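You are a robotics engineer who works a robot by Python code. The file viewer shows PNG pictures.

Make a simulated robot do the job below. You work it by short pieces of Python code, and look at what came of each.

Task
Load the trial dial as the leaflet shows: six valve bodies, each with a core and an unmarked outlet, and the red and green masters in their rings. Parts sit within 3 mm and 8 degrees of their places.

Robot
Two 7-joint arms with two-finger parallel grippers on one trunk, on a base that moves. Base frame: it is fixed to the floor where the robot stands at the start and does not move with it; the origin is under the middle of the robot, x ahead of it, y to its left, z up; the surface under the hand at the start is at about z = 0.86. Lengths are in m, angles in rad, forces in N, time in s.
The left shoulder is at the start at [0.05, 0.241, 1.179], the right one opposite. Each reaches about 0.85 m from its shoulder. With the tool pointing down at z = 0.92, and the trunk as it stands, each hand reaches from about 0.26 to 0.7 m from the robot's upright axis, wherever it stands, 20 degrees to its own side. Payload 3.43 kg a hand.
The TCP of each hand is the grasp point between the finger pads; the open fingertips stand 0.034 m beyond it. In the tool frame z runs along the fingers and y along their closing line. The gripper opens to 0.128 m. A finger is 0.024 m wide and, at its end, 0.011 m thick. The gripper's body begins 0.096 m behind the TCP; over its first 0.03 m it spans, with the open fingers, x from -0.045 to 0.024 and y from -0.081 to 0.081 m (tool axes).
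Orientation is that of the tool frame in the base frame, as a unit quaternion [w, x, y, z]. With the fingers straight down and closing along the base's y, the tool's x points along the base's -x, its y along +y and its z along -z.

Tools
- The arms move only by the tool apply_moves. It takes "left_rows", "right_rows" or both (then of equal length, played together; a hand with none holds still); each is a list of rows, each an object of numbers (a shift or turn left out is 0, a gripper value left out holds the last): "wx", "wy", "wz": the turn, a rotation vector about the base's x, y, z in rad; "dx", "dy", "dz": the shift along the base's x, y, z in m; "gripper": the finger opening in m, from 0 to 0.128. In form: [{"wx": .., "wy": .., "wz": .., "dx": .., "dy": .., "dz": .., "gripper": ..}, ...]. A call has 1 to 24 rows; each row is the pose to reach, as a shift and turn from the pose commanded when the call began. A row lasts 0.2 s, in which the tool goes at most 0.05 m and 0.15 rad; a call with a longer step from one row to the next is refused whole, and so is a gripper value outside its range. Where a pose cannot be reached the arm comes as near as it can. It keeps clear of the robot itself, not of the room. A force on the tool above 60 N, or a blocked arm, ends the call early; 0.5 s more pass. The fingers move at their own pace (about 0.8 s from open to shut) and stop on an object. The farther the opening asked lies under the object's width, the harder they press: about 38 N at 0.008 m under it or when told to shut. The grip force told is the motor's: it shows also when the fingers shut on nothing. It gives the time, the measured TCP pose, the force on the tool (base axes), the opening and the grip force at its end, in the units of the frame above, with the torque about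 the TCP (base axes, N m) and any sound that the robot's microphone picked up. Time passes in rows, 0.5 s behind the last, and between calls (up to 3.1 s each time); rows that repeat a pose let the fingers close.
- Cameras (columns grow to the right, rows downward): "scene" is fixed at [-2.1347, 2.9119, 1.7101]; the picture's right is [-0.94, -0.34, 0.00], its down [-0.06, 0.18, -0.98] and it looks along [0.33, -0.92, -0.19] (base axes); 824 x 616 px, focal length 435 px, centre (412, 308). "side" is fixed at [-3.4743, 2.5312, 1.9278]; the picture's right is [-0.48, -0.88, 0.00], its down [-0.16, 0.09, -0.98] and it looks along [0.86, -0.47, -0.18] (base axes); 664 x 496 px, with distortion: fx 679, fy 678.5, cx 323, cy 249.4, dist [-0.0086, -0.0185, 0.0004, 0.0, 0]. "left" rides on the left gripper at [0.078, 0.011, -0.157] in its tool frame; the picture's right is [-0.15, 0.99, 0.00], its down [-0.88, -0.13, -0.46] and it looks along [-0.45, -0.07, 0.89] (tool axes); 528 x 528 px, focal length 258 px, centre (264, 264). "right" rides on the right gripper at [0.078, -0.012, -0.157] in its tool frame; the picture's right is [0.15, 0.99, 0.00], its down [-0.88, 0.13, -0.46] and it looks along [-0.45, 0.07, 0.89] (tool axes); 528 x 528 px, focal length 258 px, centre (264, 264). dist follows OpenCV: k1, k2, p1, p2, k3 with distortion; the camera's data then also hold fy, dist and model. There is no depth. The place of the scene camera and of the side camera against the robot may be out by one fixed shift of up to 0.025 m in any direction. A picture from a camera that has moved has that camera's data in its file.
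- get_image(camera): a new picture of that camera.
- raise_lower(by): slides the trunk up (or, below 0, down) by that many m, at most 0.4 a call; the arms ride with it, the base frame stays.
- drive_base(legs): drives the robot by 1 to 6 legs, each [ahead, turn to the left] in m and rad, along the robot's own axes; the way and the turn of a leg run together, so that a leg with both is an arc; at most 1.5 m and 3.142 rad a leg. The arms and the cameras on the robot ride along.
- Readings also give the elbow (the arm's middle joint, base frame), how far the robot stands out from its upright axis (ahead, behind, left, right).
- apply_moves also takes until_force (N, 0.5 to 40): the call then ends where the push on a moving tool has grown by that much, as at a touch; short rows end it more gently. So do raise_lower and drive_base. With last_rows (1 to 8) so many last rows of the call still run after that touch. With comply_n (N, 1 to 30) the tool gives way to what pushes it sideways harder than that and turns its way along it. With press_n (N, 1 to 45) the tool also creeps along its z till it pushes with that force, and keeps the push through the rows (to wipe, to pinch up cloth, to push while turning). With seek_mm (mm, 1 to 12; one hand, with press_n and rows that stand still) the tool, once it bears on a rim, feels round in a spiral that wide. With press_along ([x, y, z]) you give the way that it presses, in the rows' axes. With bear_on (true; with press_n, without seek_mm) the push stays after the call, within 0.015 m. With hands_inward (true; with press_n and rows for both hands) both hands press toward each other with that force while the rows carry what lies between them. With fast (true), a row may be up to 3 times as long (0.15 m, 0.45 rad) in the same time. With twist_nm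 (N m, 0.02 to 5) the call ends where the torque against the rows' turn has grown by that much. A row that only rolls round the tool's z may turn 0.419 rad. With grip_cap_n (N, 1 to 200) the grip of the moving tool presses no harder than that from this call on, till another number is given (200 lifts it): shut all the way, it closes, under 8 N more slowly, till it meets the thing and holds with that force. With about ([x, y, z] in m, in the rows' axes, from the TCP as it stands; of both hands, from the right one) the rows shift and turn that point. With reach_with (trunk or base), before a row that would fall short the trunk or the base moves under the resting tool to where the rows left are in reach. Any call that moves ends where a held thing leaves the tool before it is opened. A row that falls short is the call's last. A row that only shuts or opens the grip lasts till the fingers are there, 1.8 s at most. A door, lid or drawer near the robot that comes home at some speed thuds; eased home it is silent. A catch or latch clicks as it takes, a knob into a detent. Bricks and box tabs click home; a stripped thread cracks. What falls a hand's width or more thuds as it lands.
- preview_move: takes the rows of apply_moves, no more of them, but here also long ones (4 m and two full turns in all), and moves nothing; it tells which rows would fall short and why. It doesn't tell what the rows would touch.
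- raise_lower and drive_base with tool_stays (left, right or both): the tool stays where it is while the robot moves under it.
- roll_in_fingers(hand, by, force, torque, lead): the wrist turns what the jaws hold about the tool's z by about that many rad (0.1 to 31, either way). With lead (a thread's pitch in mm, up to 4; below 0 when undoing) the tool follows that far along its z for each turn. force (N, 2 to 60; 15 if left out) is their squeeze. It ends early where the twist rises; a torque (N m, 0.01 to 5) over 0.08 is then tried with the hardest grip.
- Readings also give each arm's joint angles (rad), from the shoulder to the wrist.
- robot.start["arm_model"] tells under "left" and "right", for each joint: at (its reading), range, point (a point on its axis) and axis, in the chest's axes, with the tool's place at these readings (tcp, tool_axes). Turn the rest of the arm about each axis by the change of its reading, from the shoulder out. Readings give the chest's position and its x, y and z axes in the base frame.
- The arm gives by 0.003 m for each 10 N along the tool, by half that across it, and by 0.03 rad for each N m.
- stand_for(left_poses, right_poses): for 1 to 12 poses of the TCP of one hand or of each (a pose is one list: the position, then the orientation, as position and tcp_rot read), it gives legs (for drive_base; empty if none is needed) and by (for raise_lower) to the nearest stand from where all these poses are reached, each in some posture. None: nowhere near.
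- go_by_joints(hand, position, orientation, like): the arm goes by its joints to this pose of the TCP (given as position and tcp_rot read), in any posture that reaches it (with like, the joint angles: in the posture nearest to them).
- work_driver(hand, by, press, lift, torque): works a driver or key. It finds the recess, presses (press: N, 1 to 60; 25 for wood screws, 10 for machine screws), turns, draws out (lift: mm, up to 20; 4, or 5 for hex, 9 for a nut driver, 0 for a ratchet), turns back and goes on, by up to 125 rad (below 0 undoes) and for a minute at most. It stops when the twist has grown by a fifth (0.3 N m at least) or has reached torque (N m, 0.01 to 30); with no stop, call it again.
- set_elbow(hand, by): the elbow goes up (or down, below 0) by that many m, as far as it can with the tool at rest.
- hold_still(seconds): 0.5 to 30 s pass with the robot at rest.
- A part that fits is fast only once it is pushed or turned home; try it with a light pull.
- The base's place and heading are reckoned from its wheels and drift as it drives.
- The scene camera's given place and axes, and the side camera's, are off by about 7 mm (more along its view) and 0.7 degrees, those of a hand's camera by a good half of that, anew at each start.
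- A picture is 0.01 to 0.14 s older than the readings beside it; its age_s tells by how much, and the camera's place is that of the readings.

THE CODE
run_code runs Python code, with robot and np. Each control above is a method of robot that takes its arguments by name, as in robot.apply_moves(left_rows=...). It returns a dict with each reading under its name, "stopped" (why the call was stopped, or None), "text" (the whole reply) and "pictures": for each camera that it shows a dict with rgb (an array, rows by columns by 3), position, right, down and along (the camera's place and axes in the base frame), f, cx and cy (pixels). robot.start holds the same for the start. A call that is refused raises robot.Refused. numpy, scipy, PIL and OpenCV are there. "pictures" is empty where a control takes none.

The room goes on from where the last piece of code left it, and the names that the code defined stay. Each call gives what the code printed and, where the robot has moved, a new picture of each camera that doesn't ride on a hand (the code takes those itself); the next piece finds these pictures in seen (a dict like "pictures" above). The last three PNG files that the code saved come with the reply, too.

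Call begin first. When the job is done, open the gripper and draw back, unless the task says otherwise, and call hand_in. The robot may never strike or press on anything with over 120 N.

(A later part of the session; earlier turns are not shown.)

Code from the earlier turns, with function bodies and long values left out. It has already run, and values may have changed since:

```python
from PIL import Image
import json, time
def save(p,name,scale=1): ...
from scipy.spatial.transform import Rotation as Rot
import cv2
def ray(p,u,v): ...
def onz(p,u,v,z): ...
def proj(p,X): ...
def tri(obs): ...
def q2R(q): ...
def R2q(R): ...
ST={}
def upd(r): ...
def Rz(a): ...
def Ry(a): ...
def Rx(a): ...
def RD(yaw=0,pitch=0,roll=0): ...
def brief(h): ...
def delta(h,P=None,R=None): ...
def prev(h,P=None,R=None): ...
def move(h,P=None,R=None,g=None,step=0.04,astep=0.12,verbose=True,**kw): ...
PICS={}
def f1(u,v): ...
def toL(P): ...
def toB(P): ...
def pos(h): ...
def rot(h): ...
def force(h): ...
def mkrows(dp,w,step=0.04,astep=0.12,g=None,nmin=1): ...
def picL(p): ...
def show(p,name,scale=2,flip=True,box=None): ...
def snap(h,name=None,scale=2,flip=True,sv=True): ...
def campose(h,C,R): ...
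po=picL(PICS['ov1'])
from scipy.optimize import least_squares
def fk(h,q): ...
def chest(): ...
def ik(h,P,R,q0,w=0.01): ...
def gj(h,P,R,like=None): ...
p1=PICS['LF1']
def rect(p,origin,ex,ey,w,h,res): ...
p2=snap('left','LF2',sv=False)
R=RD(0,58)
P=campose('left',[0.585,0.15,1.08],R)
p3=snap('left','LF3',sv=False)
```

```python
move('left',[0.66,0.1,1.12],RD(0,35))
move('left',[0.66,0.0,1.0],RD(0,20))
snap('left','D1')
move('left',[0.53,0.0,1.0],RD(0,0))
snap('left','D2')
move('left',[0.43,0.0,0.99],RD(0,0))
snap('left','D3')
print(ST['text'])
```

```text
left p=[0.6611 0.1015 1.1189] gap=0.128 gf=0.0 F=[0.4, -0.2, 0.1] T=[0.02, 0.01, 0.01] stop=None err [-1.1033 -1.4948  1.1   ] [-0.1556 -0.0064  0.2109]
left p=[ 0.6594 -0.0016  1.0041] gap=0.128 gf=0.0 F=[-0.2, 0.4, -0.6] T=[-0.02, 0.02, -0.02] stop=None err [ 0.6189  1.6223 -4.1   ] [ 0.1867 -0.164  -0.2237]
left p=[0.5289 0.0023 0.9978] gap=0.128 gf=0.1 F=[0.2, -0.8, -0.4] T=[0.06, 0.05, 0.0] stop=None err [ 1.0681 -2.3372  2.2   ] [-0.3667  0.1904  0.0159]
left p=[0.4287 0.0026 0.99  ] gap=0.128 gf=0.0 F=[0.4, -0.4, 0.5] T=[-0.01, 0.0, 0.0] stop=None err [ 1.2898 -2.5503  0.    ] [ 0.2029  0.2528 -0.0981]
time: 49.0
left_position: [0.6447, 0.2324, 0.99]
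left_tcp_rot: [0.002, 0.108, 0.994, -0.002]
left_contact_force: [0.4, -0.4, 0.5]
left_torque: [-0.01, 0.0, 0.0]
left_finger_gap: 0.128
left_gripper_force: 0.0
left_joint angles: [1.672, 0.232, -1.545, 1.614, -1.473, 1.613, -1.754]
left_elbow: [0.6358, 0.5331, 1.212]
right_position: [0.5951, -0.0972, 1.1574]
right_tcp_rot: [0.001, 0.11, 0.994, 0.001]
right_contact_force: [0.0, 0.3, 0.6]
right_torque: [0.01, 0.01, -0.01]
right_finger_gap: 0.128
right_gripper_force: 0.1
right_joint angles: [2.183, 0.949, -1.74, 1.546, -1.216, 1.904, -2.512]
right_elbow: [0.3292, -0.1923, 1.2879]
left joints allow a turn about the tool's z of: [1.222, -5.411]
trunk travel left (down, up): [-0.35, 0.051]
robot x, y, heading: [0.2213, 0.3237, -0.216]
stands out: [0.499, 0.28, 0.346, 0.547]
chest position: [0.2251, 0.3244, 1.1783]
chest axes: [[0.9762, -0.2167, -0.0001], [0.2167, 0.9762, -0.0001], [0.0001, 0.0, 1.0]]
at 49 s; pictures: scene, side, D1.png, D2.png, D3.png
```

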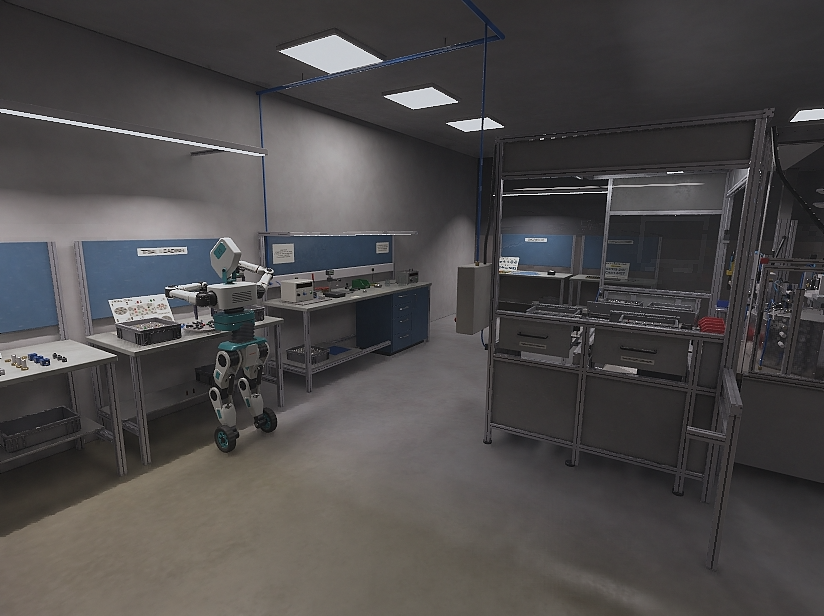

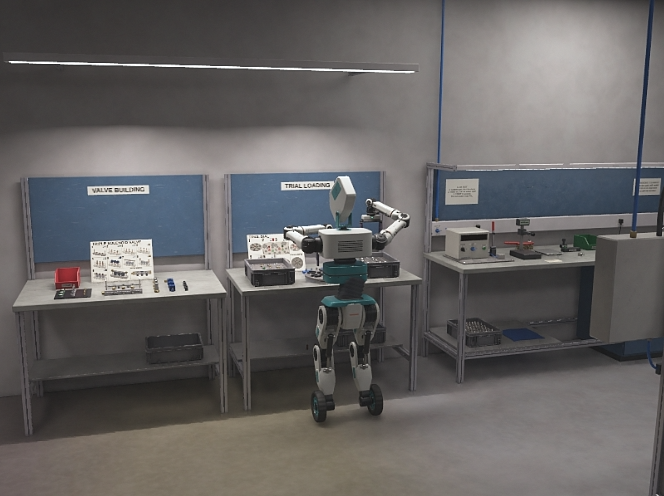

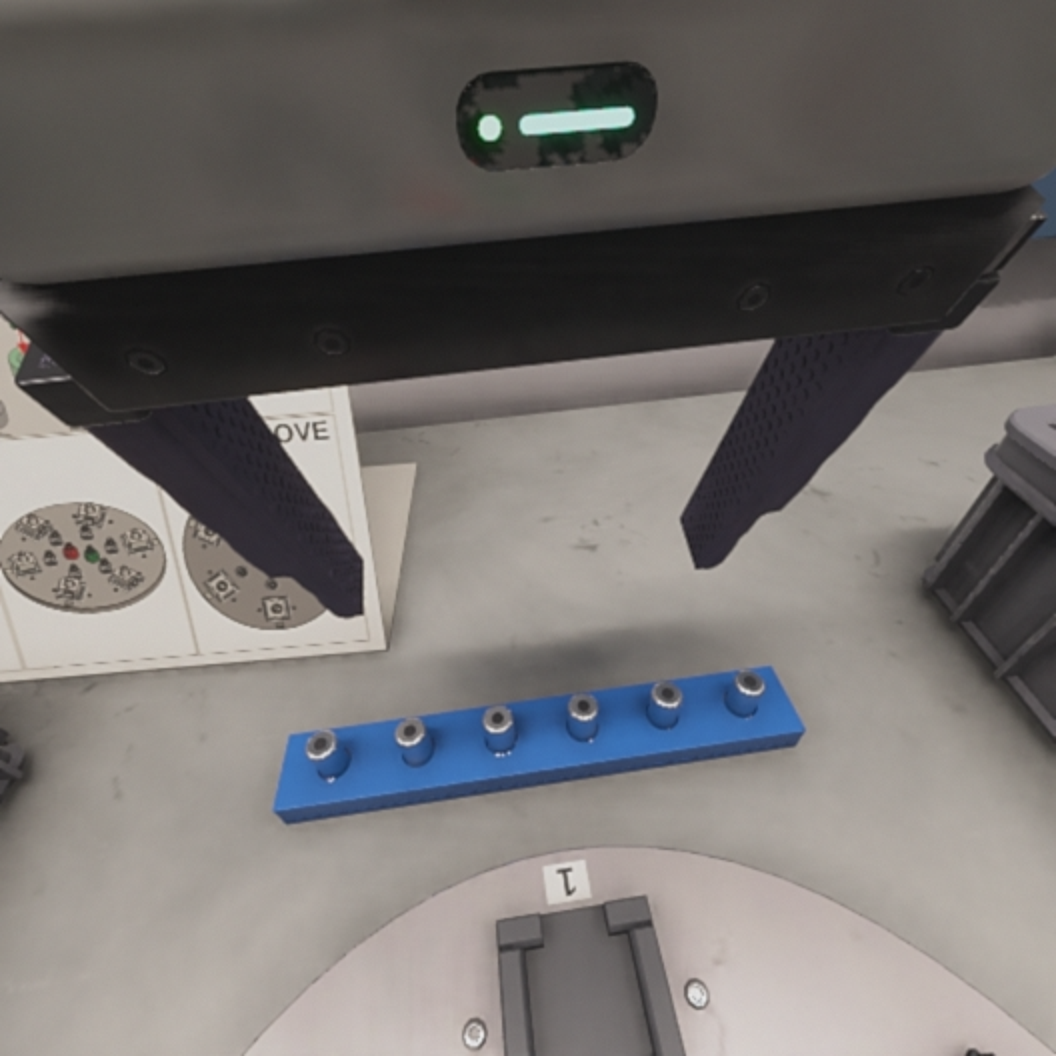

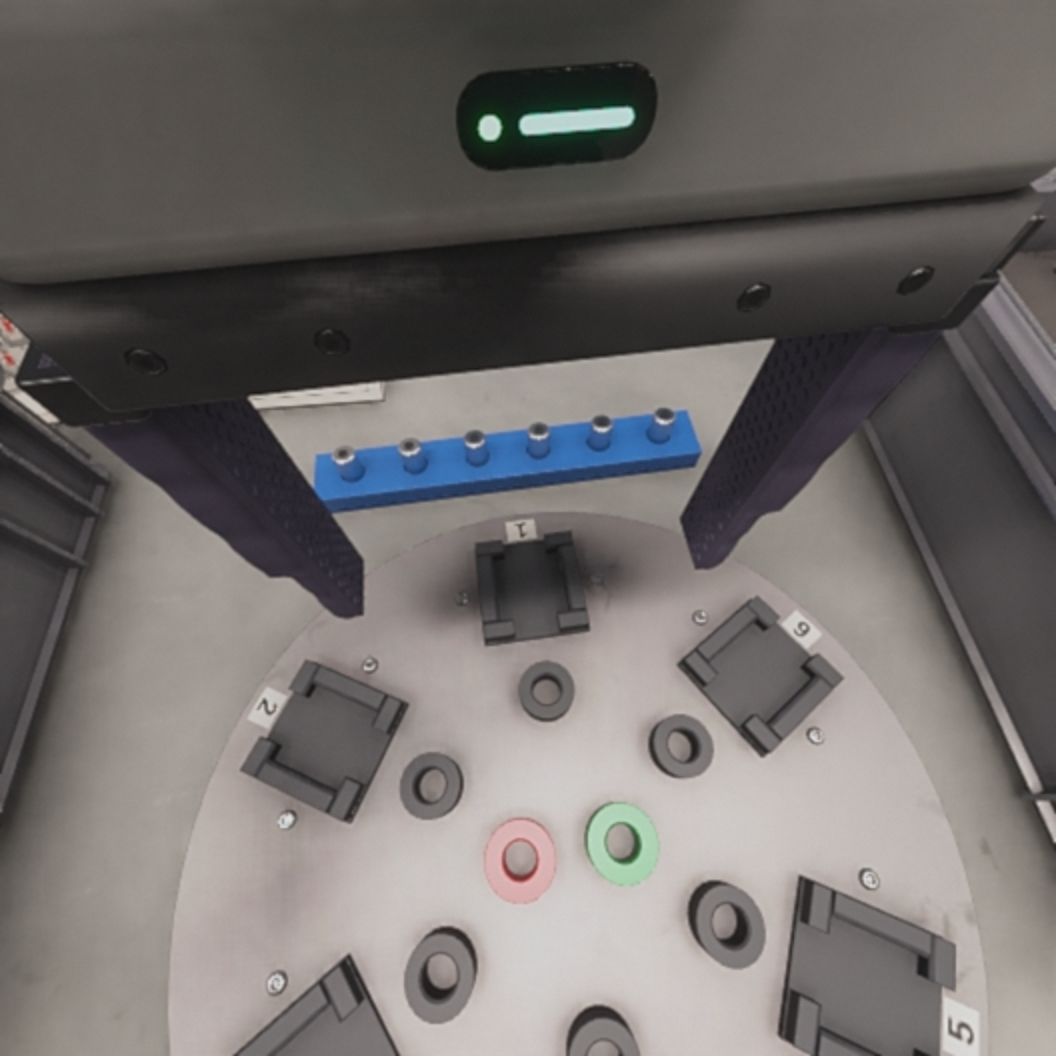

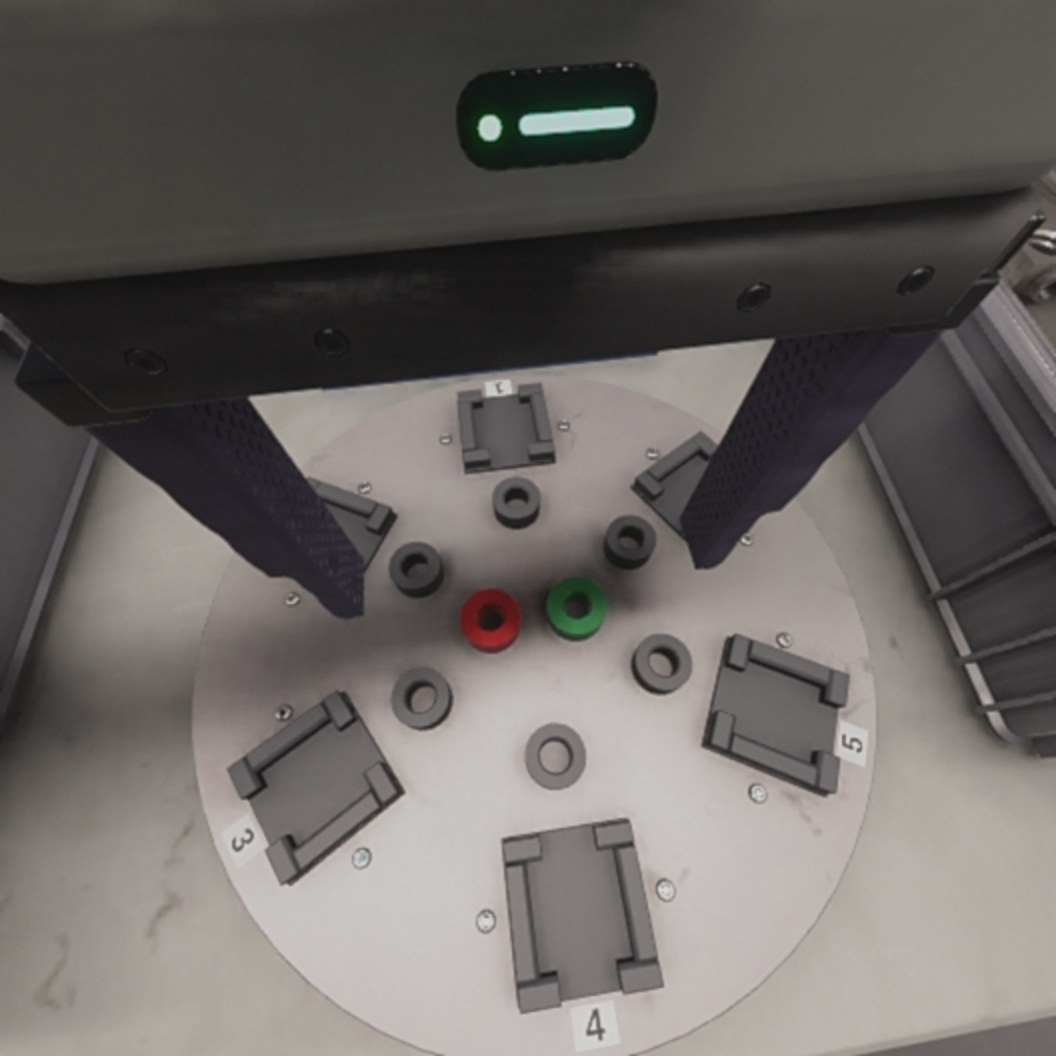

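```python
views=[([0.43,0.0,1.0],35,0,0),([0.44,0.03,1.0],70,0,0),([0.44,0.0,1.05],100,0,0),([0.47,0.04,1.0],60,15,0),([0.47,0.0,1.06],0,20,0),([0.45,0.0,1.0],0,0,18),([0.45,0.0,1.0],0,0,-18),([0.43,0,1.0],0,-15,0),([0.43,-0.02,1.0],-35,0,0),([0.43,-0.02,1.0],-62,0,0),([0.44,0.04,1.12],0,0,0),([0.43,0.0,0.99],0,0,0)]
CL=['D2','D3']
for i,(P,y,pt,rl) in enumerate(views):
    t=prev('left',P,RD(y,pt,rl))['text']
    if 'every row' not in t: print(i,t);continue
    move('left',P,RD(y,pt,rl))
    snap('left',f'CL{i}',sv=False);CL.append(f'CL{i}')
    print(ST['left_joint angles'])
def sheet(names,fn,n=4,s=300):
    ims=[np.array(Image.fromarray(PICS[k]['rgb'][::-1,::-1]).resize((s,s))) for k in names]
    while len(ims)%n: ims.append(ims[0]*0)
    Image.fromarray(np.vstack([np.hstack(ims[i:i+n]) for i in range(0,len(ims),n)])).save(fn)
sheet(CL,'c1.png')
```

```text
left p=[ 0.4329 -0.0026  1.    ] gap=0.128 gf=0.1 F=[0.0, 0.6, 0.7] T=[-0.04, 0.05, 0.03] stop=None err [-2.916   2.5605  0.    ] [ 0.3355 -0.4781 -0.0974]
[1.703, 0.215, -1.557, 1.573, -1.431, 1.607, -1.166]
left p=[0.4406 0.0301 1.0004] gap=0.128 gf=0.0 F=[-0.3, 0.1, 0.3] T=[-0.04, -0.04, -0.02] stop=None err [-0.6335 -0.0836 -0.4   ] [-0.0967 -0.2372  0.0139]
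[1.719, 0.307, -1.581, 1.628, -1.424, 1.599, -0.597]
left p=[0.4392 0.0006 1.0503] gap=0.128 gf=0.0 F=[0.0, -0.7, 0.3] T=[-0.04, 0.0, 0.02] stop=None err [ 0.8131 -0.571  -0.3   ] [-0.1905  0.1273  0.0929]
[1.829, 0.202, -1.564, 1.52, -1.325, 1.644, -0.072]
left p=[0.4705 0.041  0.9987] gap=0.128 gf=0.0 F=[0.0, 0.1, -0.6] T=[0.03, 0.01, 0.02] stop=None err [-0.4778 -1.0019  1.3   ] [-0.2327  0.0349  0.0447]
[1.789, 0.166, -1.696, 1.527, -1.532, 1.689, -0.759]
left p=[ 0.4691 -0.0003  1.0604] gap=0.128 gf=0.0 F=[0.5, 0.2, -0.5] T=[-0.03, 0.04, -0.05] stop=None err [ 0.9205  0.2792 -0.4   ] [ 0.1737 -0.4122 -0.0072]
[1.868, 0.243, -1.578, 1.712, -1.616, 1.559, -1.67]
left p=[0.4516 0.0002 0.9965] gap=0.128 gf=0.1 F=[0.2, -0.8, -0.2] T=[-0.01, -0.01, 0.02] stop=None err [-1.5518 -0.2394  3.5   ] [-0.0531  0.0002 -0.063 ]
[1.805, -0.044, -1.731, 1.283, -1.386, 1.782, -1.85]
left p=[ 0.4489 -0.0012  1.0029] gap=0.128 gf=0.1 F=[0.5, -0.5, 0.6] T=[-0.04, 0.01, 0.01] stop=None err [ 1.1063  1.1693 -2.9   ] [-0.0821  0.1947 -0.2092]
[1.655, 0.424, -1.515, 1.684, -1.395, 1.351, -1.881]
left p=[0.432  0.0007 1.0003] gap=0.128 gf=0.1 F=[-0.3, -0.1, -0.3] T=[0.02, -0.01, -0.02] stop=None err [-1.9849 -0.7156 -0.3   ] [-0.0149 -0.267   0.361 ]
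[1.689, 0.148, -1.592, 1.316, -1.21, 1.702, -1.962]
left p=[ 0.4268 -0.0209  0.9999] gap=0.128 gf=0.0 F=[0.3, 0.3, 0.6] T=[-0.03, -0.01, -0.04] stop=None err [3.1564 0.9098 0.1   ] [0.2918 0.2924 0.1458]
[1.716, 0.166, -1.571, 1.566, -1.431, 1.587, -2.353]
left p=[ 0.4312 -0.0199  1.    ] gap=0.128 gf=0.0 F=[-0.6, 0.5, -0.7] T=[0.01, -0.02, 0.03] stop=None err [-1.2369 -0.0642  0.    ] [-0.2959 -0.3682 -0.3478]
[1.698, 0.155, -1.553, 1.532, -1.442, 1.62, -2.838]
left p=[0.4422 0.0414 1.1189] gap=0.128 gf=0.0 F=[0.8, 0.0, -0.7] T=[-0.01, 0.01, -0.02] stop=None err [-2.2228 -1.3958  1.1   ] [-0.025   0.2279 -0.212 ]
[1.941, 0.295, -1.497, 1.503, -1.225, 1.766, -1.885]
left p=[ 0.4276 -0.0008  0.9928] gap=0.128 gf=0.0 F=[0.6, 0.1, -0.5] T=[-0.02, 0.0, 0.0] stop=None err [ 2.3979  0.7682 -2.8   ] [-0.1264  0.1014  0.0159]
[1.756, 0.218, -1.639, 1.607, -1.393, 1.538, -1.761]
at 69 s; pictures: scene, side, c1.png
```

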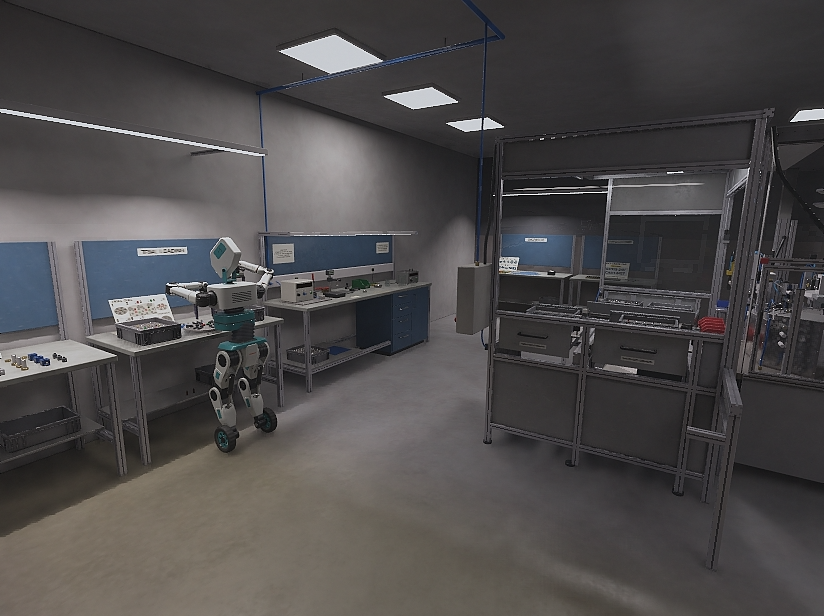

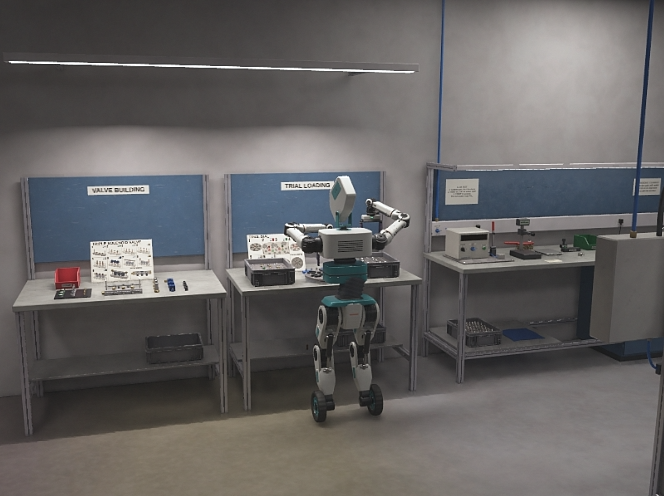

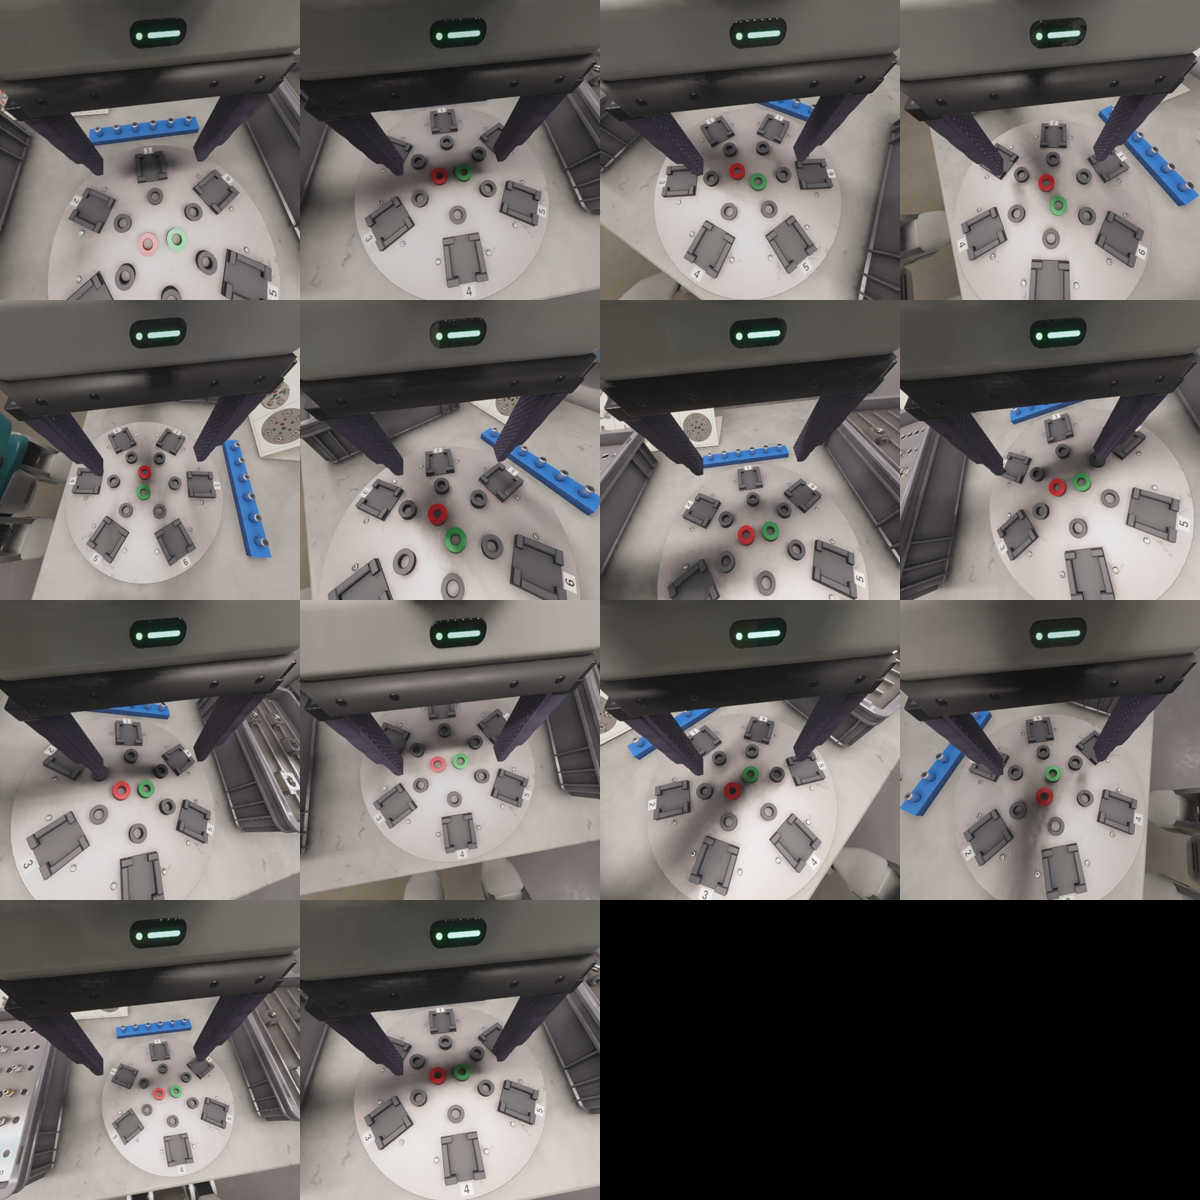

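```python
d2,d3=PICS['D2'],PICS['D3']
pairs={'red':((520,860),(490,618)),'green':((622,843),(576,606)),'r1':((546,689),(517,499)),'r2':((431,785),(416,566)),'r6':((681,745),(630,539)),'r5':((727,928),(662,662)),'r3':((438,978),(421,697)),
's1a':((462,598),(446,439)),'s1b':((597,580),(564,426)),'s2a':((369,664),(364,488)),'s2b':((286,820),(292,600)),'s3a':((276,983),(284,712)),'s6a':((700,617),(652,454)),'s6b':((815,736),(747,540)),'s5a':((869,879),(784,639))}
for k,(a,b) in pairs.items(): print(k,tri([(d2,*f1(*a)),(d3,*f1(*b))]))
def top(p,cx,cy,z,half,res):
    return rect(p,[cx+half,cy+half,z],[0,-1,0],[-1,0,0],2*half-1e-9,2*half-1e-9,res)
Image.fromarray(top(d3,0.43,0,0.912,0.18,0.0003)).save('c1.png')
```

```text
red (array([0.4281, 0.0202, 0.9122]), [array([ 0.549 , -0.0594]), array([-0.4469,  0.0581])])
green (array([ 0.4278, -0.0212,  0.9126]), [array([ 0.5828, -0.0458]), array([-0.4636,  0.0808])])
r1 (array([ 0.4919, -0.0011,  0.9107]), [array([0.1501, 0.0013]), array([-0.1129,  0.0217])])
r2 (array([0.4601, 0.0538, 0.9119]), [array([ 0.4922, -0.0505]), array([-0.4121,  0.0304])])
r6 (array([ 0.4597, -0.0555,  0.911 ]), [array([ 0.3381, -0.0184]), array([-0.2564,  0.0617])])
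r5 (array([ 0.3956, -0.054 ,  0.9146]), [array([0.1374, 0.0224]), array([-0.0814,  0.0189])])
r3 (array([0.3965, 0.0546, 0.9131]), [array([ 0.1556, -0.0014]), array([-0.1165,  0.0165])])
s1a (array([0.5455, 0.0343, 0.9001]), [array([ 0.2974, -0.015 ]), array([-0.2539,  0.0198])])
s1b (array([ 0.5447, -0.0372,  0.9005]), [array([ 0.3522, -0.0442]), array([-0.2871,  0.0675])])
s2a (array([0.5187, 0.083 , 0.8989]), [array([ 0.3996, -0.0174]), array([-0.3481, -0.0001])])
s2b (array([0.4562, 0.1191, 0.8993]), [array([ 0.4899, -0.0597]), array([-0.4202,  0.0085])])
s3a (array([0.4012, 0.1186, 0.901 ]), [array([ 0.5689, -0.1302]), array([-0.4734,  0.0448])])
s6a (array([ 0.5172, -0.0849,  0.9001]), [array([ 0.477 , -0.0715]), array([-0.3782,  0.1169])])
s6b (array([ 0.4547, -0.1204,  0.9006]), [array([0.1393, 0.0119]), array([-0.0805,  0.0297])])
s5a (array([ 0.4   , -0.1191,  0.9028]), [array([0.5109, 0.0159]), array([-0.37  ,  0.0787])])
at 69 s; pictures: c1.png
```

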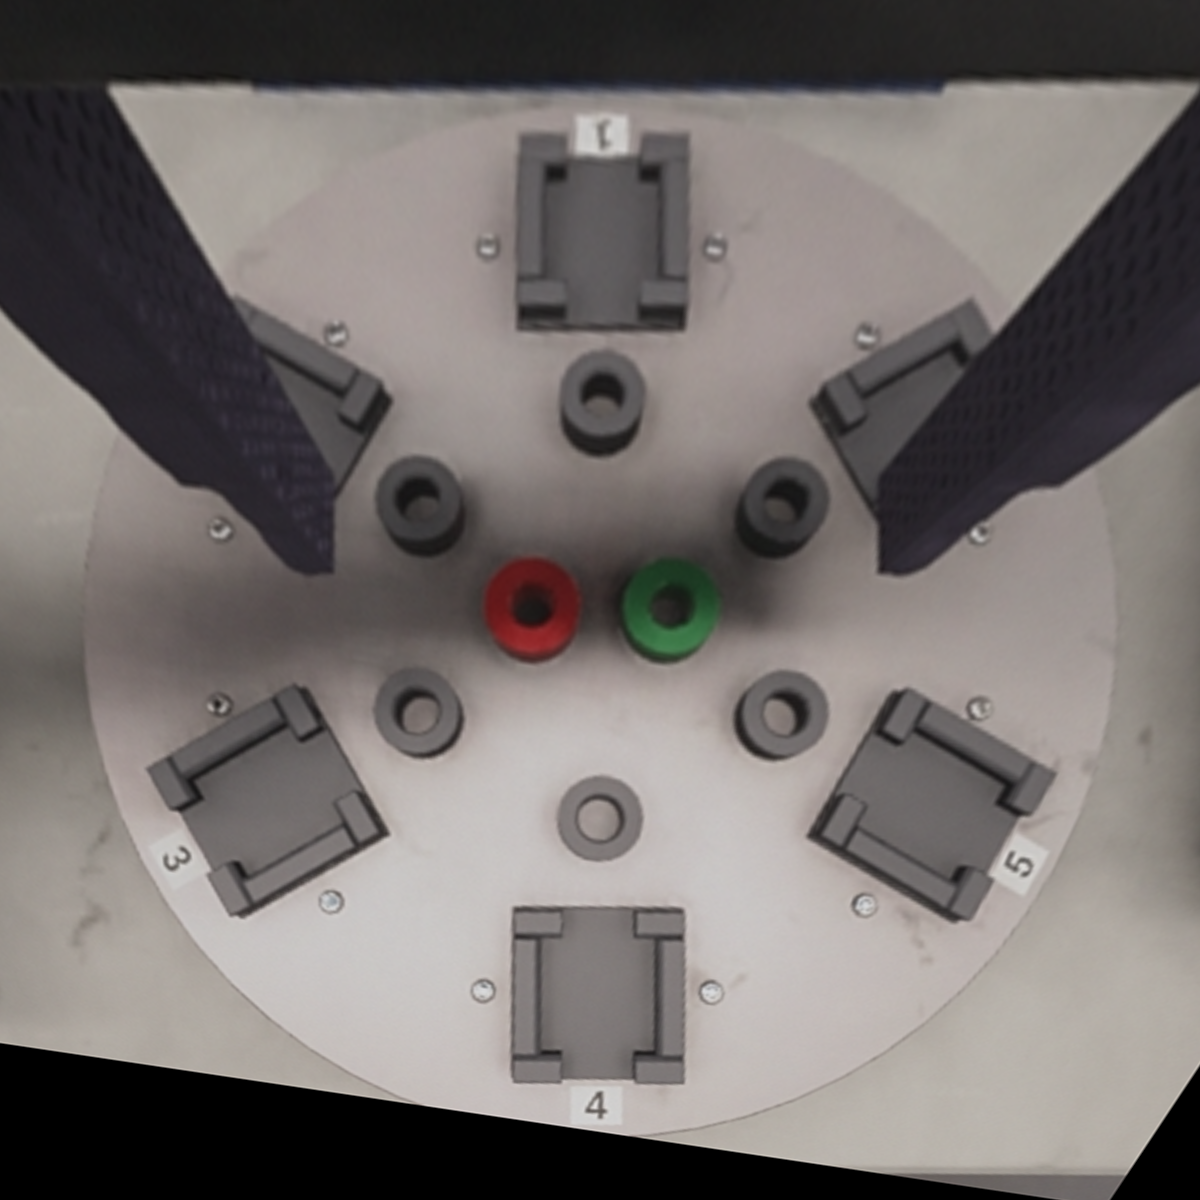

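```python
from scipy.ndimage import map_coordinates, gaussian_filter
def camRT(p): return np.stack([p['right'],p['down'],p['along']],1),np.array(p['position'])
def withRT(p,Rc,t):
    q=dict(p);q['right'],q['down'],q['along']=Rc[:,0],Rc[:,1],Rc[:,2];q['position']=t;return q
NOM={}
def nominal(names):
    Rs=[];ts=[]
    for k in names:
        p=PICS[k];Rc,t=camRT(p);Rs.append(p['R'].T@Rc);ts.append(p['R'].T@(t-p['tcp']))
    print('nominal spread',np.std(ts,0)*1000)
    return Rot.from_matrix(Rs).mean().as_matrix(),np.mean(ts,0)
NOM['left']=nominal(CL);print(NOM['left'])
def sample(img,uv): return map_coordinates(img,[uv[...,1]-0.5,uv[...,0]-0.5],order=3 if False else 1,mode='nearest')
def handmask(h,gap=0.128):
    # free part of the picture with open fingers (unflipped px)
    m=np.zeros((528,528),np.uint8)
    if h=='left': poly=[(0,0),(1056,0),(1056,670),(990,615),(770,440),(700,422),(675,445),(680,505),(780,645),(290,702),(390,540),(370,475),(335,475),(255,545),(100,710),(0,800)]
    else: poly=[(1056,0),(0,0),(0,650),(66,605),(280,450),(345,422),(372,440),(372,505),(225,635),(752,695),(660,540),(680,475),(715,475),(800,555),(945,710),(1056,800)]
    cv2.fillPoly(m,[(np.array(poly)/2).astype(np.int32)],1);return m
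def inmask(m,uv,b=4):
    u=np.round(uv[...,0]).astype(int);v=np.round(uv[...,1]).astype(int)
    ok=(u>=b)&(u<528-b)&(v>=b)&(v<528-b)
    return ok&(m[np.clip(v,0,527),np.clip(u,0,527)]>0)
# dial model
DM=dict(cx=0.428,cy=0.0,z=0.898,yaw=-0.3,rho=0.063,Ro=0.0125,h=0.014,yo=0.0205,Rm=0.0145,hm=0.014,sr=0.117,st=0.036,sz=0.002)
def dW(M,X): return np.array(X)@Rz(M['yaw']).T+[M['cx'],M['cy'],M['z']]
def rings(M):
    L=[(dW(M,Rz(60*i)@[M['rho'],0,0]),M['Ro'],M['h']) for i in range(6)]
    return L+[(dW(M,[0,M['yo'],0]),M['Rm'],M['hm']),(dW(M,[0,-M['yo'],0]),M['Rm'],M['hm'])]
def screws(M): return np.array([dW(M,Rz(60*i)@[M['sr'],s*M['st'],M['sz']]) for i in range(6) for s in(1,-1)])
def edge_search(img,uv,n,rng,sign=1):
    s=np.arange(-rng-1,rng+1.01,0.25)
    pr=sample(img,uv[:,None,:]+s[None,:,None]*n[:,None,:])
    if img.ndim==2: g=(pr[:,4:]-pr[:,:-4]); 
    g=g*sign if sign else np.abs(g)
    s2=s[2:-2];i=np.argmax(g[:,2:-2],1)+2;ar=np.arange(len(i))
    a,b,c=g[ar,i-2],g[ar,i],g[ar,i+2];den=a-2*b+c
    off=s2[i]+np.clip(np.where(np.abs(den)>1e-6,0.5*(a-c)/np.where(np.abs(den)>1e-6,den,1),0),-1,1)*0.5
    return off,b
def ringpts(M,idx,th,topf):
    L=rings(M);C=np.array([l[0] for l in L])[idx];r=np.array([l[1] for l in L])[idx];h=np.array([l[2] for l in L])[idx]
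    return C+np.stack([r*np.cos(th),r*np.sin(th),h*topf],-1)
def meas_rings(p,M,rng,use=range(8),mask=None):
    img=gaussian_filter(p['rgb'].astype(float).min(2),0.6)
    m=handmask(p['hand']) if mask is None else mask
    idx=np.repeat(list(use),36);th=np.tile(np.arange(36)*np.pi/18,len(list(use)))
    X=ringpts(M,idx,th,0);nn=np.stack([np.cos(th),np.sin(th),0*th],-1)
    topf=(((p['position']-X)*nn).sum(1)<0).astype(float)
    X=ringpts(M,idx,th,topf);uv=proj(p,X);t=proj(p,ringpts(M,idx,th+0.01,topf))-uv
    n=np.stack([t[:,1],-t[:,0]],-1);n/=np.linalg.norm(n,axis=1)[:,None]
    n*=np.sign(((proj(p,X+nn*1e-3)-uv)*n).sum(1))[:,None]
    off,g=edge_search(img,uv,n,rng)
    ok=inmask(m,uv)&(g>6)
    return dict(idx=idx[ok],th=th[ok],topf=topf[ok],uv=(uv+off[:,None]*n)[ok],n=n[ok])
def meas_screws(p,M,rng=0.002,mask=None):
    img=p['rgb'].astype(float).mean(2);m=handmask(p['hand']) if mask is None else mask
    out=[];th=np.arange(24)*np.pi/12;cs=np.stack([np.cos(th),np.sin(th),0*th],-1)
    for j,S in enumerate(screws(M)):
        if not inmask(m,proj(p,S+cs*0.006)).all(): continue
        c=S.copy()
        for st,rg in((rng/5,rng),(rng/25,rng/4)):
            g=np.arange(-rg,rg+1e-9,st);D=np.stack(np.meshgrid(g,g,[0]),-1).reshape(-1,3)
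            f=lambda r:sample(img,proj(p,(c+D[:,None,:]+cs[None]*r).reshape(-1,3))).reshape(len(D),-1)
            d=f(0.0048)-f(0.0033);sc=np.sign(d)*np.sqrt(np.abs(d));sc=sc.mean(1);c=c+D[np.argmax(sc)]
        if sc.max()>2.0: out.append((j,proj(p,c)))
    return dict(j=np.array([o[0] for o in out],int),uv=np.array([o[1] for o in out]).reshape(-1,2))
def res_dial(p,M,mr,ms):
    a=((proj(p,ringpts(M,mr['idx'],mr['th'],mr['topf']))-mr['uv'])*mr['n']).sum(1)/0.8
    b=((proj(p,screws(M)[ms['j']])-ms['uv']).ravel()/0.4) if len(ms['j']) else []
    return np.r_[a,b]
def rv(w): return Rot.from_rotvec(w).as_matrix()
def perturb(p,d):
    Rc,t=camRT(p);return withRT(p,rv(d[3:])@Rc,t+d[:3])
def fitpose(p,M,rngs=(6,3,2),use=range(8),mask=None):
    for rng in rngs:
        mr=meas_rings(p,M,rng,use,mask);ms=meas_screws(p,M,max(0.0015,rng*0.0007),mask)
        s=least_squares(lambda d:np.r_[res_dial(perturb(p,d),M,mr,ms),d[:3]/0.01,d[3:]/0.03],np.zeros(6),loss='soft_l1',x_scale=[1e-3]*3+[3e-3]*3)
        p=perturb(p,s.x)
    return p,mr,ms,np.median(np.abs(s.fun))
FP={}
for k in CL:
    FP[k]=fitpose(PICS[k],DM);print(k,(FP[k][0]['position']-PICS[k]['position'])*1000,len(FP[k][1]['idx']),len(FP[k][2]['j']),FP[k][3])
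def overlay(p,polys,name,scale=2,box=None,pts=None):
    box=box or (0,0,528,528);box=[int(b) for b in box]
    a=cv2.resize(p['rgb'][box[1]:box[3],box[0]:box[2]],None,fx=scale,fy=scale,interpolation=cv2.INTER_CUBIC)
    for P,col in polys:
        uv=(proj(p,np.array(P))-box[:2])*scale-0.5
        cv2.polylines(a,[np.round(uv*16).astype(np.int32)],False,col,1,cv2.LINE_AA,4)
    if pts is not None:
        for q in pts: cv2.circle(a,tuple(np.round(((q-box[:2])*scale-0.5)*16).astype(int)),24,(255,255,0),-1,cv2.LINE_AA,4)
    a=np.ascontiguousarray(a[::-1,::-1])
    if name: Image.fromarray(a).save(name+'.png')
    return a
def circ(C,r,n=48):
    th=np.linspace(0,2*np.pi,n+1);return np.array(C)+np.stack([r*np.cos(th),r*np.sin(th),0*th],-1)
p,mr,ms,_=FP['CL3']
overlay(p,[(circ(C+[0,0,h],r),(0,255,255)) for C,r,h in rings(DM)],'c1',3,(60,0,480,280),np.r_[mr['uv'],ms['uv']]);
```

```text
nominal spread [0.9889 0.9826 0.6182]
(array([[-0.1468, -0.8805, -0.4507],
       [ 0.9892, -0.1306, -0.0672],
       [ 0.0003, -0.4557,  0.8901]]), array([ 0.0776,  0.0113, -0.1576]))
D2 [-4.9486 -0.3034 -3.1022] 263 5 0.19470941748238774
D3 [ 1.38  -2.247 -2.346] 278 10 0.38996143803255834
CL0 [ 2.7803  0.6907 -0.4853] 282 10 0.40856036172834614
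CL1 [ 4.4599  2.579  -1.5348] 288 9 0.35611507687433575
CL2 [ 0.451   4.1801 -0.6825] 288 9 0.3277528231708886
CL3 [-0.2962 -0.7713 -2.5105] 277 7 0.3781062988642853
CL4 [-1.3457  0.9889 -5.2079] 278 7 0.39855360473518253
CL5 [ 3.0921  3.2841 -0.1013] 270 11 0.4882782794241516
CL6 [ 1.6033 -3.2733 -1.2223] 266 11 0.4502409612537661
CL7 [ 6.1409  0.2192 -1.2738] 282 7 0.22547942285086553
CL8 [ 3.4051 -0.2506 -0.9299] 280 9 0.3748633640231764
CL9 [ 0.6146 -1.2799 -1.2637] 282 9 0.38748313131766576
CL10 [ 4.0238 -1.5558 -2.1883] 288 9 0.27664251450235106
CL11 [ 3.048   1.0668 -1.3255] 283 10 0.41785800174484844
at 69 s; pictures: c1.png
```

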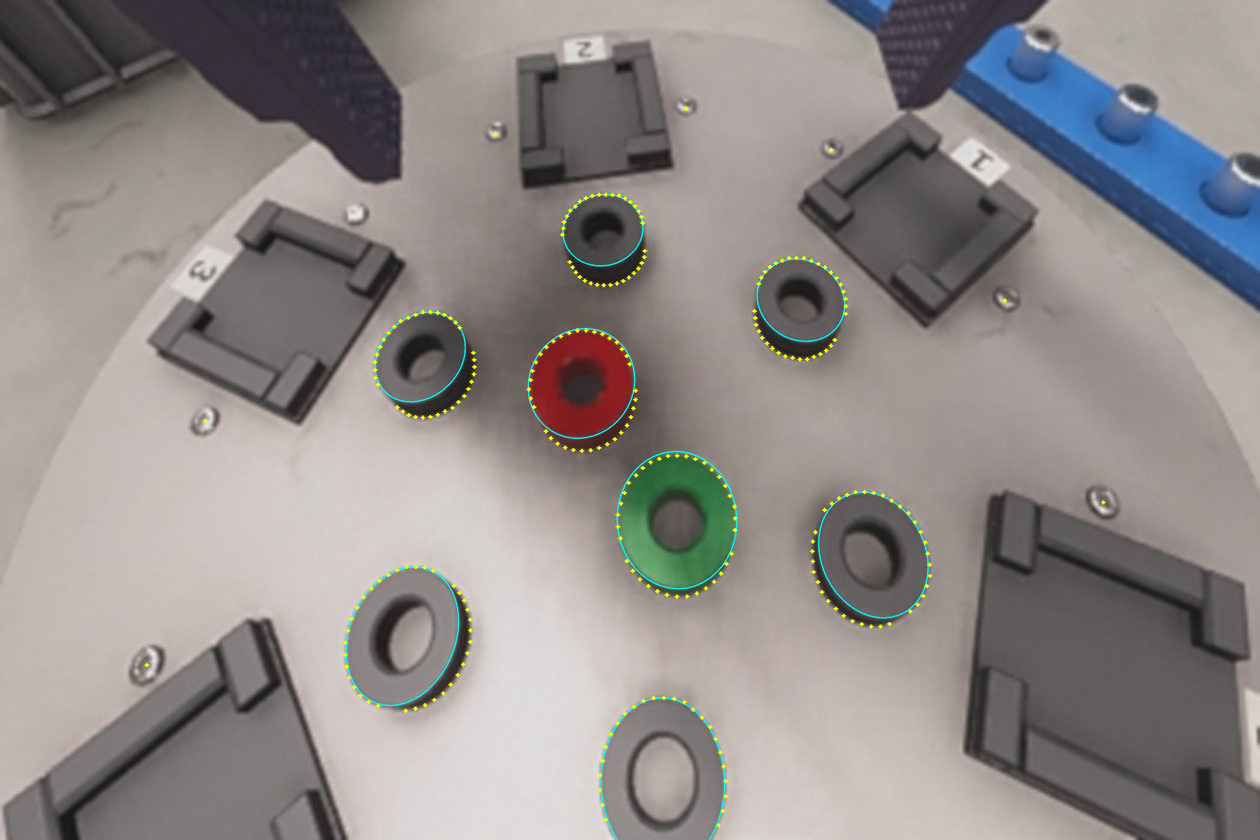

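```python
keys=list(DM.keys())
def tool_from_cam(p,HE):
    Rc,t=camRT(p);Rt=Rc@HE[0].T;return t-Rt@HE[1],Rt
def bundle(names,FP,DM,HE0,src='both',free=keys,sp=0.001,sa=0.004):
    n=len(names);nk=len(free)
    def unpack(x):
        M=dict(DM)
        for i,k in enumerate(free): M[k]=DM[k]+x[i]*(100 if k=='yaw' else 1)
        he=x[nk:nk+6];HE=(rv(he[3:])@HE0[0],HE0[1]+he[:3])
        return M,HE,[perturb(FP[k][0],x[nk+6+6*i:nk+12+6*i]) for i,k in enumerate(names)]
    def dev(p,k,HE):
        t,Rt=tool_from_cam(p,HE);p0=PICS[k];t2,R2=tool_from_cam(p0,NOM[p0['hand']])
        return np.r_[t-p0['tcp'],Rot.from_matrix(Rt@p0['R'].T).as_rotvec()],np.r_[t-t2,Rot.from_matrix(Rt@R2.T).as_rotvec()]
    W=np.array([sp]*3+[sa]*3)
    def f(x):
        M,HE,ps=unpack(x);r=[]
        for p,k in zip(ps,names):
            r.append(res_dial(p,M,FP[k][1],FP[k][2]));a,b=dev(p,k,HE);r+= [a/W,b/W]
        r+=[(HE[1]-NOM[PICS[names[0]]['hand']][1])/0.005]
        return np.concatenate(r)
    s=least_squares(f,np.zeros(nk+6+6*n),loss='soft_l1',f_scale=1.5,x_scale=1e-3,max_nfev=25)
    M,HE,ps=unpack(s.x)
    D=np.array([np.r_[dev(p,k,HE)] for p,k in zip(ps,names)])
    cov=np.linalg.pinv(s.jac.T@s.jac)
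    return M,HE,ps,D,np.sqrt(np.diag(cov))[:nk+6]
HE={'left':NOM['left']}
t0=time.time()
for it in range(2):
    DM,HE['left'],ps,D,sd=bundle(CL,FP,DM,HE['left'])
    for k,p in zip(CL,ps): FP[k]=fitpose(p,DM,(2,))
print(time.time()-t0)
print({k:round(float(v),4) for k,v in DM.items()})
print(HE['left'][1]-NOM['left'][1],np.degrees(Rot.from_matrix(HE['left'][0]@NOM['left'][0].T).as_rotvec()))
print(sd*1000)
print(np.round(D*1000,1));print(D.std(0)*1000)
print([round(FP[k][3],2) for k in CL])
```

```text
36.605605363845825
{'cx': 0.4266, 'cy': -0.0004, 'z': 0.8966, 'yaw': -0.0644, 'rho': 0.0639, 'Ro': 0.0129, 'h': 0.0119, 'yo': 0.0209, 'Rm': 0.0144, 'hm': 0.011, 'sr': 0.1179, 'st': 0.0359, 'sz': -0.0015}
[ 0.0035 -0.0008  0.0029] [-0.3141 -0.4568 -0.2957]
[0.3454 0.3447 1.4588 2.5716 0.3062 0.0658 0.2059 0.1071 0.0783 0.2772 0.5688 0.177  0.2236 0.5264 0.514  1.3099 1.1553 1.2267 4.5244]
[[ 0.2 -0.6 -0.2  0.7  0.7  0.4  0.1  0.4 -0.3  0.7 -0.7  0.3]
 [ 0.9 -0.9  0.3  1.4 -1.2 -0.6 -0.4 -0.9 -1.2  0.  -0.1  0.3]
 [ 0.3  0.4 -0.2 -0.2  0.5 -0.  -0.8  0.5  0.2 -0.9  0.7 -1.2]
 [-0.6  0.7 -0.5  0.4 -1.1  0.1  0.  -0.   0.1  2.6  0.6 -0.4]
 [-0.3 -0.4 -0.4 -1.1 -1.9 -0.5  1.2  0.4  0.3 -1.2 -1.5 -0.3]
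 [-0.3 -0.5  0.1 -0.2 -1.5 -0.   0.1  0.   0.7 -0.8 -1.8 -0.3]
 [ 0.5  0.7  0.3  1.5 -0.6  0.6  0.  -0.1 -0.1 -1.1 -1.8 -0.4]
 [ 0.1 -1.   0.6  3.2 -0.3  1.8 -1.1  0.7  0.8  1.2  2.6  1.9]
 [ 0.9  0.7 -0.1 -1.4 -0.6 -2.1 -0.2 -0.1 -0.8 -0.7 -0.  -0.9]
 [-0.8 -0.2 -0.4  1.5  0.3 -0.  -0.1 -0.5  0.3  0.4 -0.2 -0.4]
 [-0.1  0.5  0.2 -0.9 -0.6  1.1 -0.1  0.4  0.1  1.2  0.3  0. ]
 [ 0.1  0.7  0.2  0.9 -0.3 -1.1 -0.2 -0.1 -0.1  0.6 -0.7 -1.1]
 [-2.1 -0.7  0.2 -2.3  1.  -0.3  0.7 -0.8  0.3 -0.6 -0.1  1.2]
 [ 0.5 -0.4 -0.7 -1.2 -1.1  0.5  1.1  1.1 -0.1  0.8 -1.8  1. ]]
[0.7541 0.629  0.3608 1.4303 0.8313 0.9    0.6194 0.5476 0.5094 1.0535 1.1787 0.8447]
[np.float64(0.21), np.float64(0.17), np.float64(0.16), np.float64(0.15), np.float64(0.16), np.float64(0.16), np.float64(0.15), np.float64(0.18), np.float64(0.13), np.float64(0.16), np.float64(0.17), np.float64(0.14), np.float64(0.15), np.float64(0.17)]
at 69 s; pictures: none, as the robot has not moved
```

```python
def corr(p):
    h=p['hand']
    if h not in HE: return p
    t2,R2=tool_from_cam(p,NOM[h]);t=(t2+p['tcp'])/2;Rt=Rot.from_matrix([R2,p['R']]).mean().as_matrix()
    q=withRT(p,Rt@HE[h][0],t+Rt@HE[h][1]);q['tcp2']=t;q['R2']=Rt;return q
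move('left',[0.43,0.1,1.1],RD(0,0))
move('left',[0.47,0.41,1.1],RD(0,0))
move('left',[0.47,0.41,1.04],RD(0,0))
snap('left','T1',sv=False)
move('left',[0.56,0.41,1.04],RD(0,0))
snap('left','T2',sv=False)
move('left',[0.54,0.41,1.05],RD(0,35))
snap('left','T3',sv=False)
show(PICS['T1'],'c1',3,True,(60,30,460,340));show(PICS['T2'],'c2',3,True,(60,0,460,310));show(PICS['T3'],'c3',3,True,(60,0,460,310))
```

```text
left p=[0.4269 0.0976 1.0997] gap=0.128 gf=0.0 F=[0.1, -0.1, 0.8] T=[0.03, 0.02, -0.02] stop=None err [3.1077 2.3898 0.3   ] [0.2153 0.1389 0.1298]
left p=[0.4768 0.4121 1.1038] gap=0.128 gf=0.1 F=[-0.3, 0.0, -0.5] T=[0.02, 0.0, 0.0] stop=None err [-6.8143 -2.0692 -3.8   ] [ 0.1389 -0.2153  0.1298]
left p=[0.4684 0.4099 1.0377] gap=0.128 gf=0.0 F=[0.2, 0.4, 0.6] T=[0.04, -0.01, -0.02] stop=None err [1.6145 0.1067 2.3   ] [-0.1014 -0.1264  0.0159]
left p=[0.5578 0.4116 1.0409] gap=0.128 gf=0.2 F=[-0.2, 0.7, -1.5] T=[-0.01, -0.04, 0.04] stop=None err [ 2.1624 -1.5946 -0.9   ] [-0.1014 -0.1264  0.0159]
left p=[0.5424 0.4089 1.0467] gap=0.128 gf=0.1 F=[0.5, 0.0, 0.5] T=[-0.02, 0.03, -0.02] stop=None err [-2.3582  1.1201  3.3   ] [ 0.102  -0.0882 -0.1857]
at 76 s; pictures: scene, side, c1.png, c2.png, c3.png
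```

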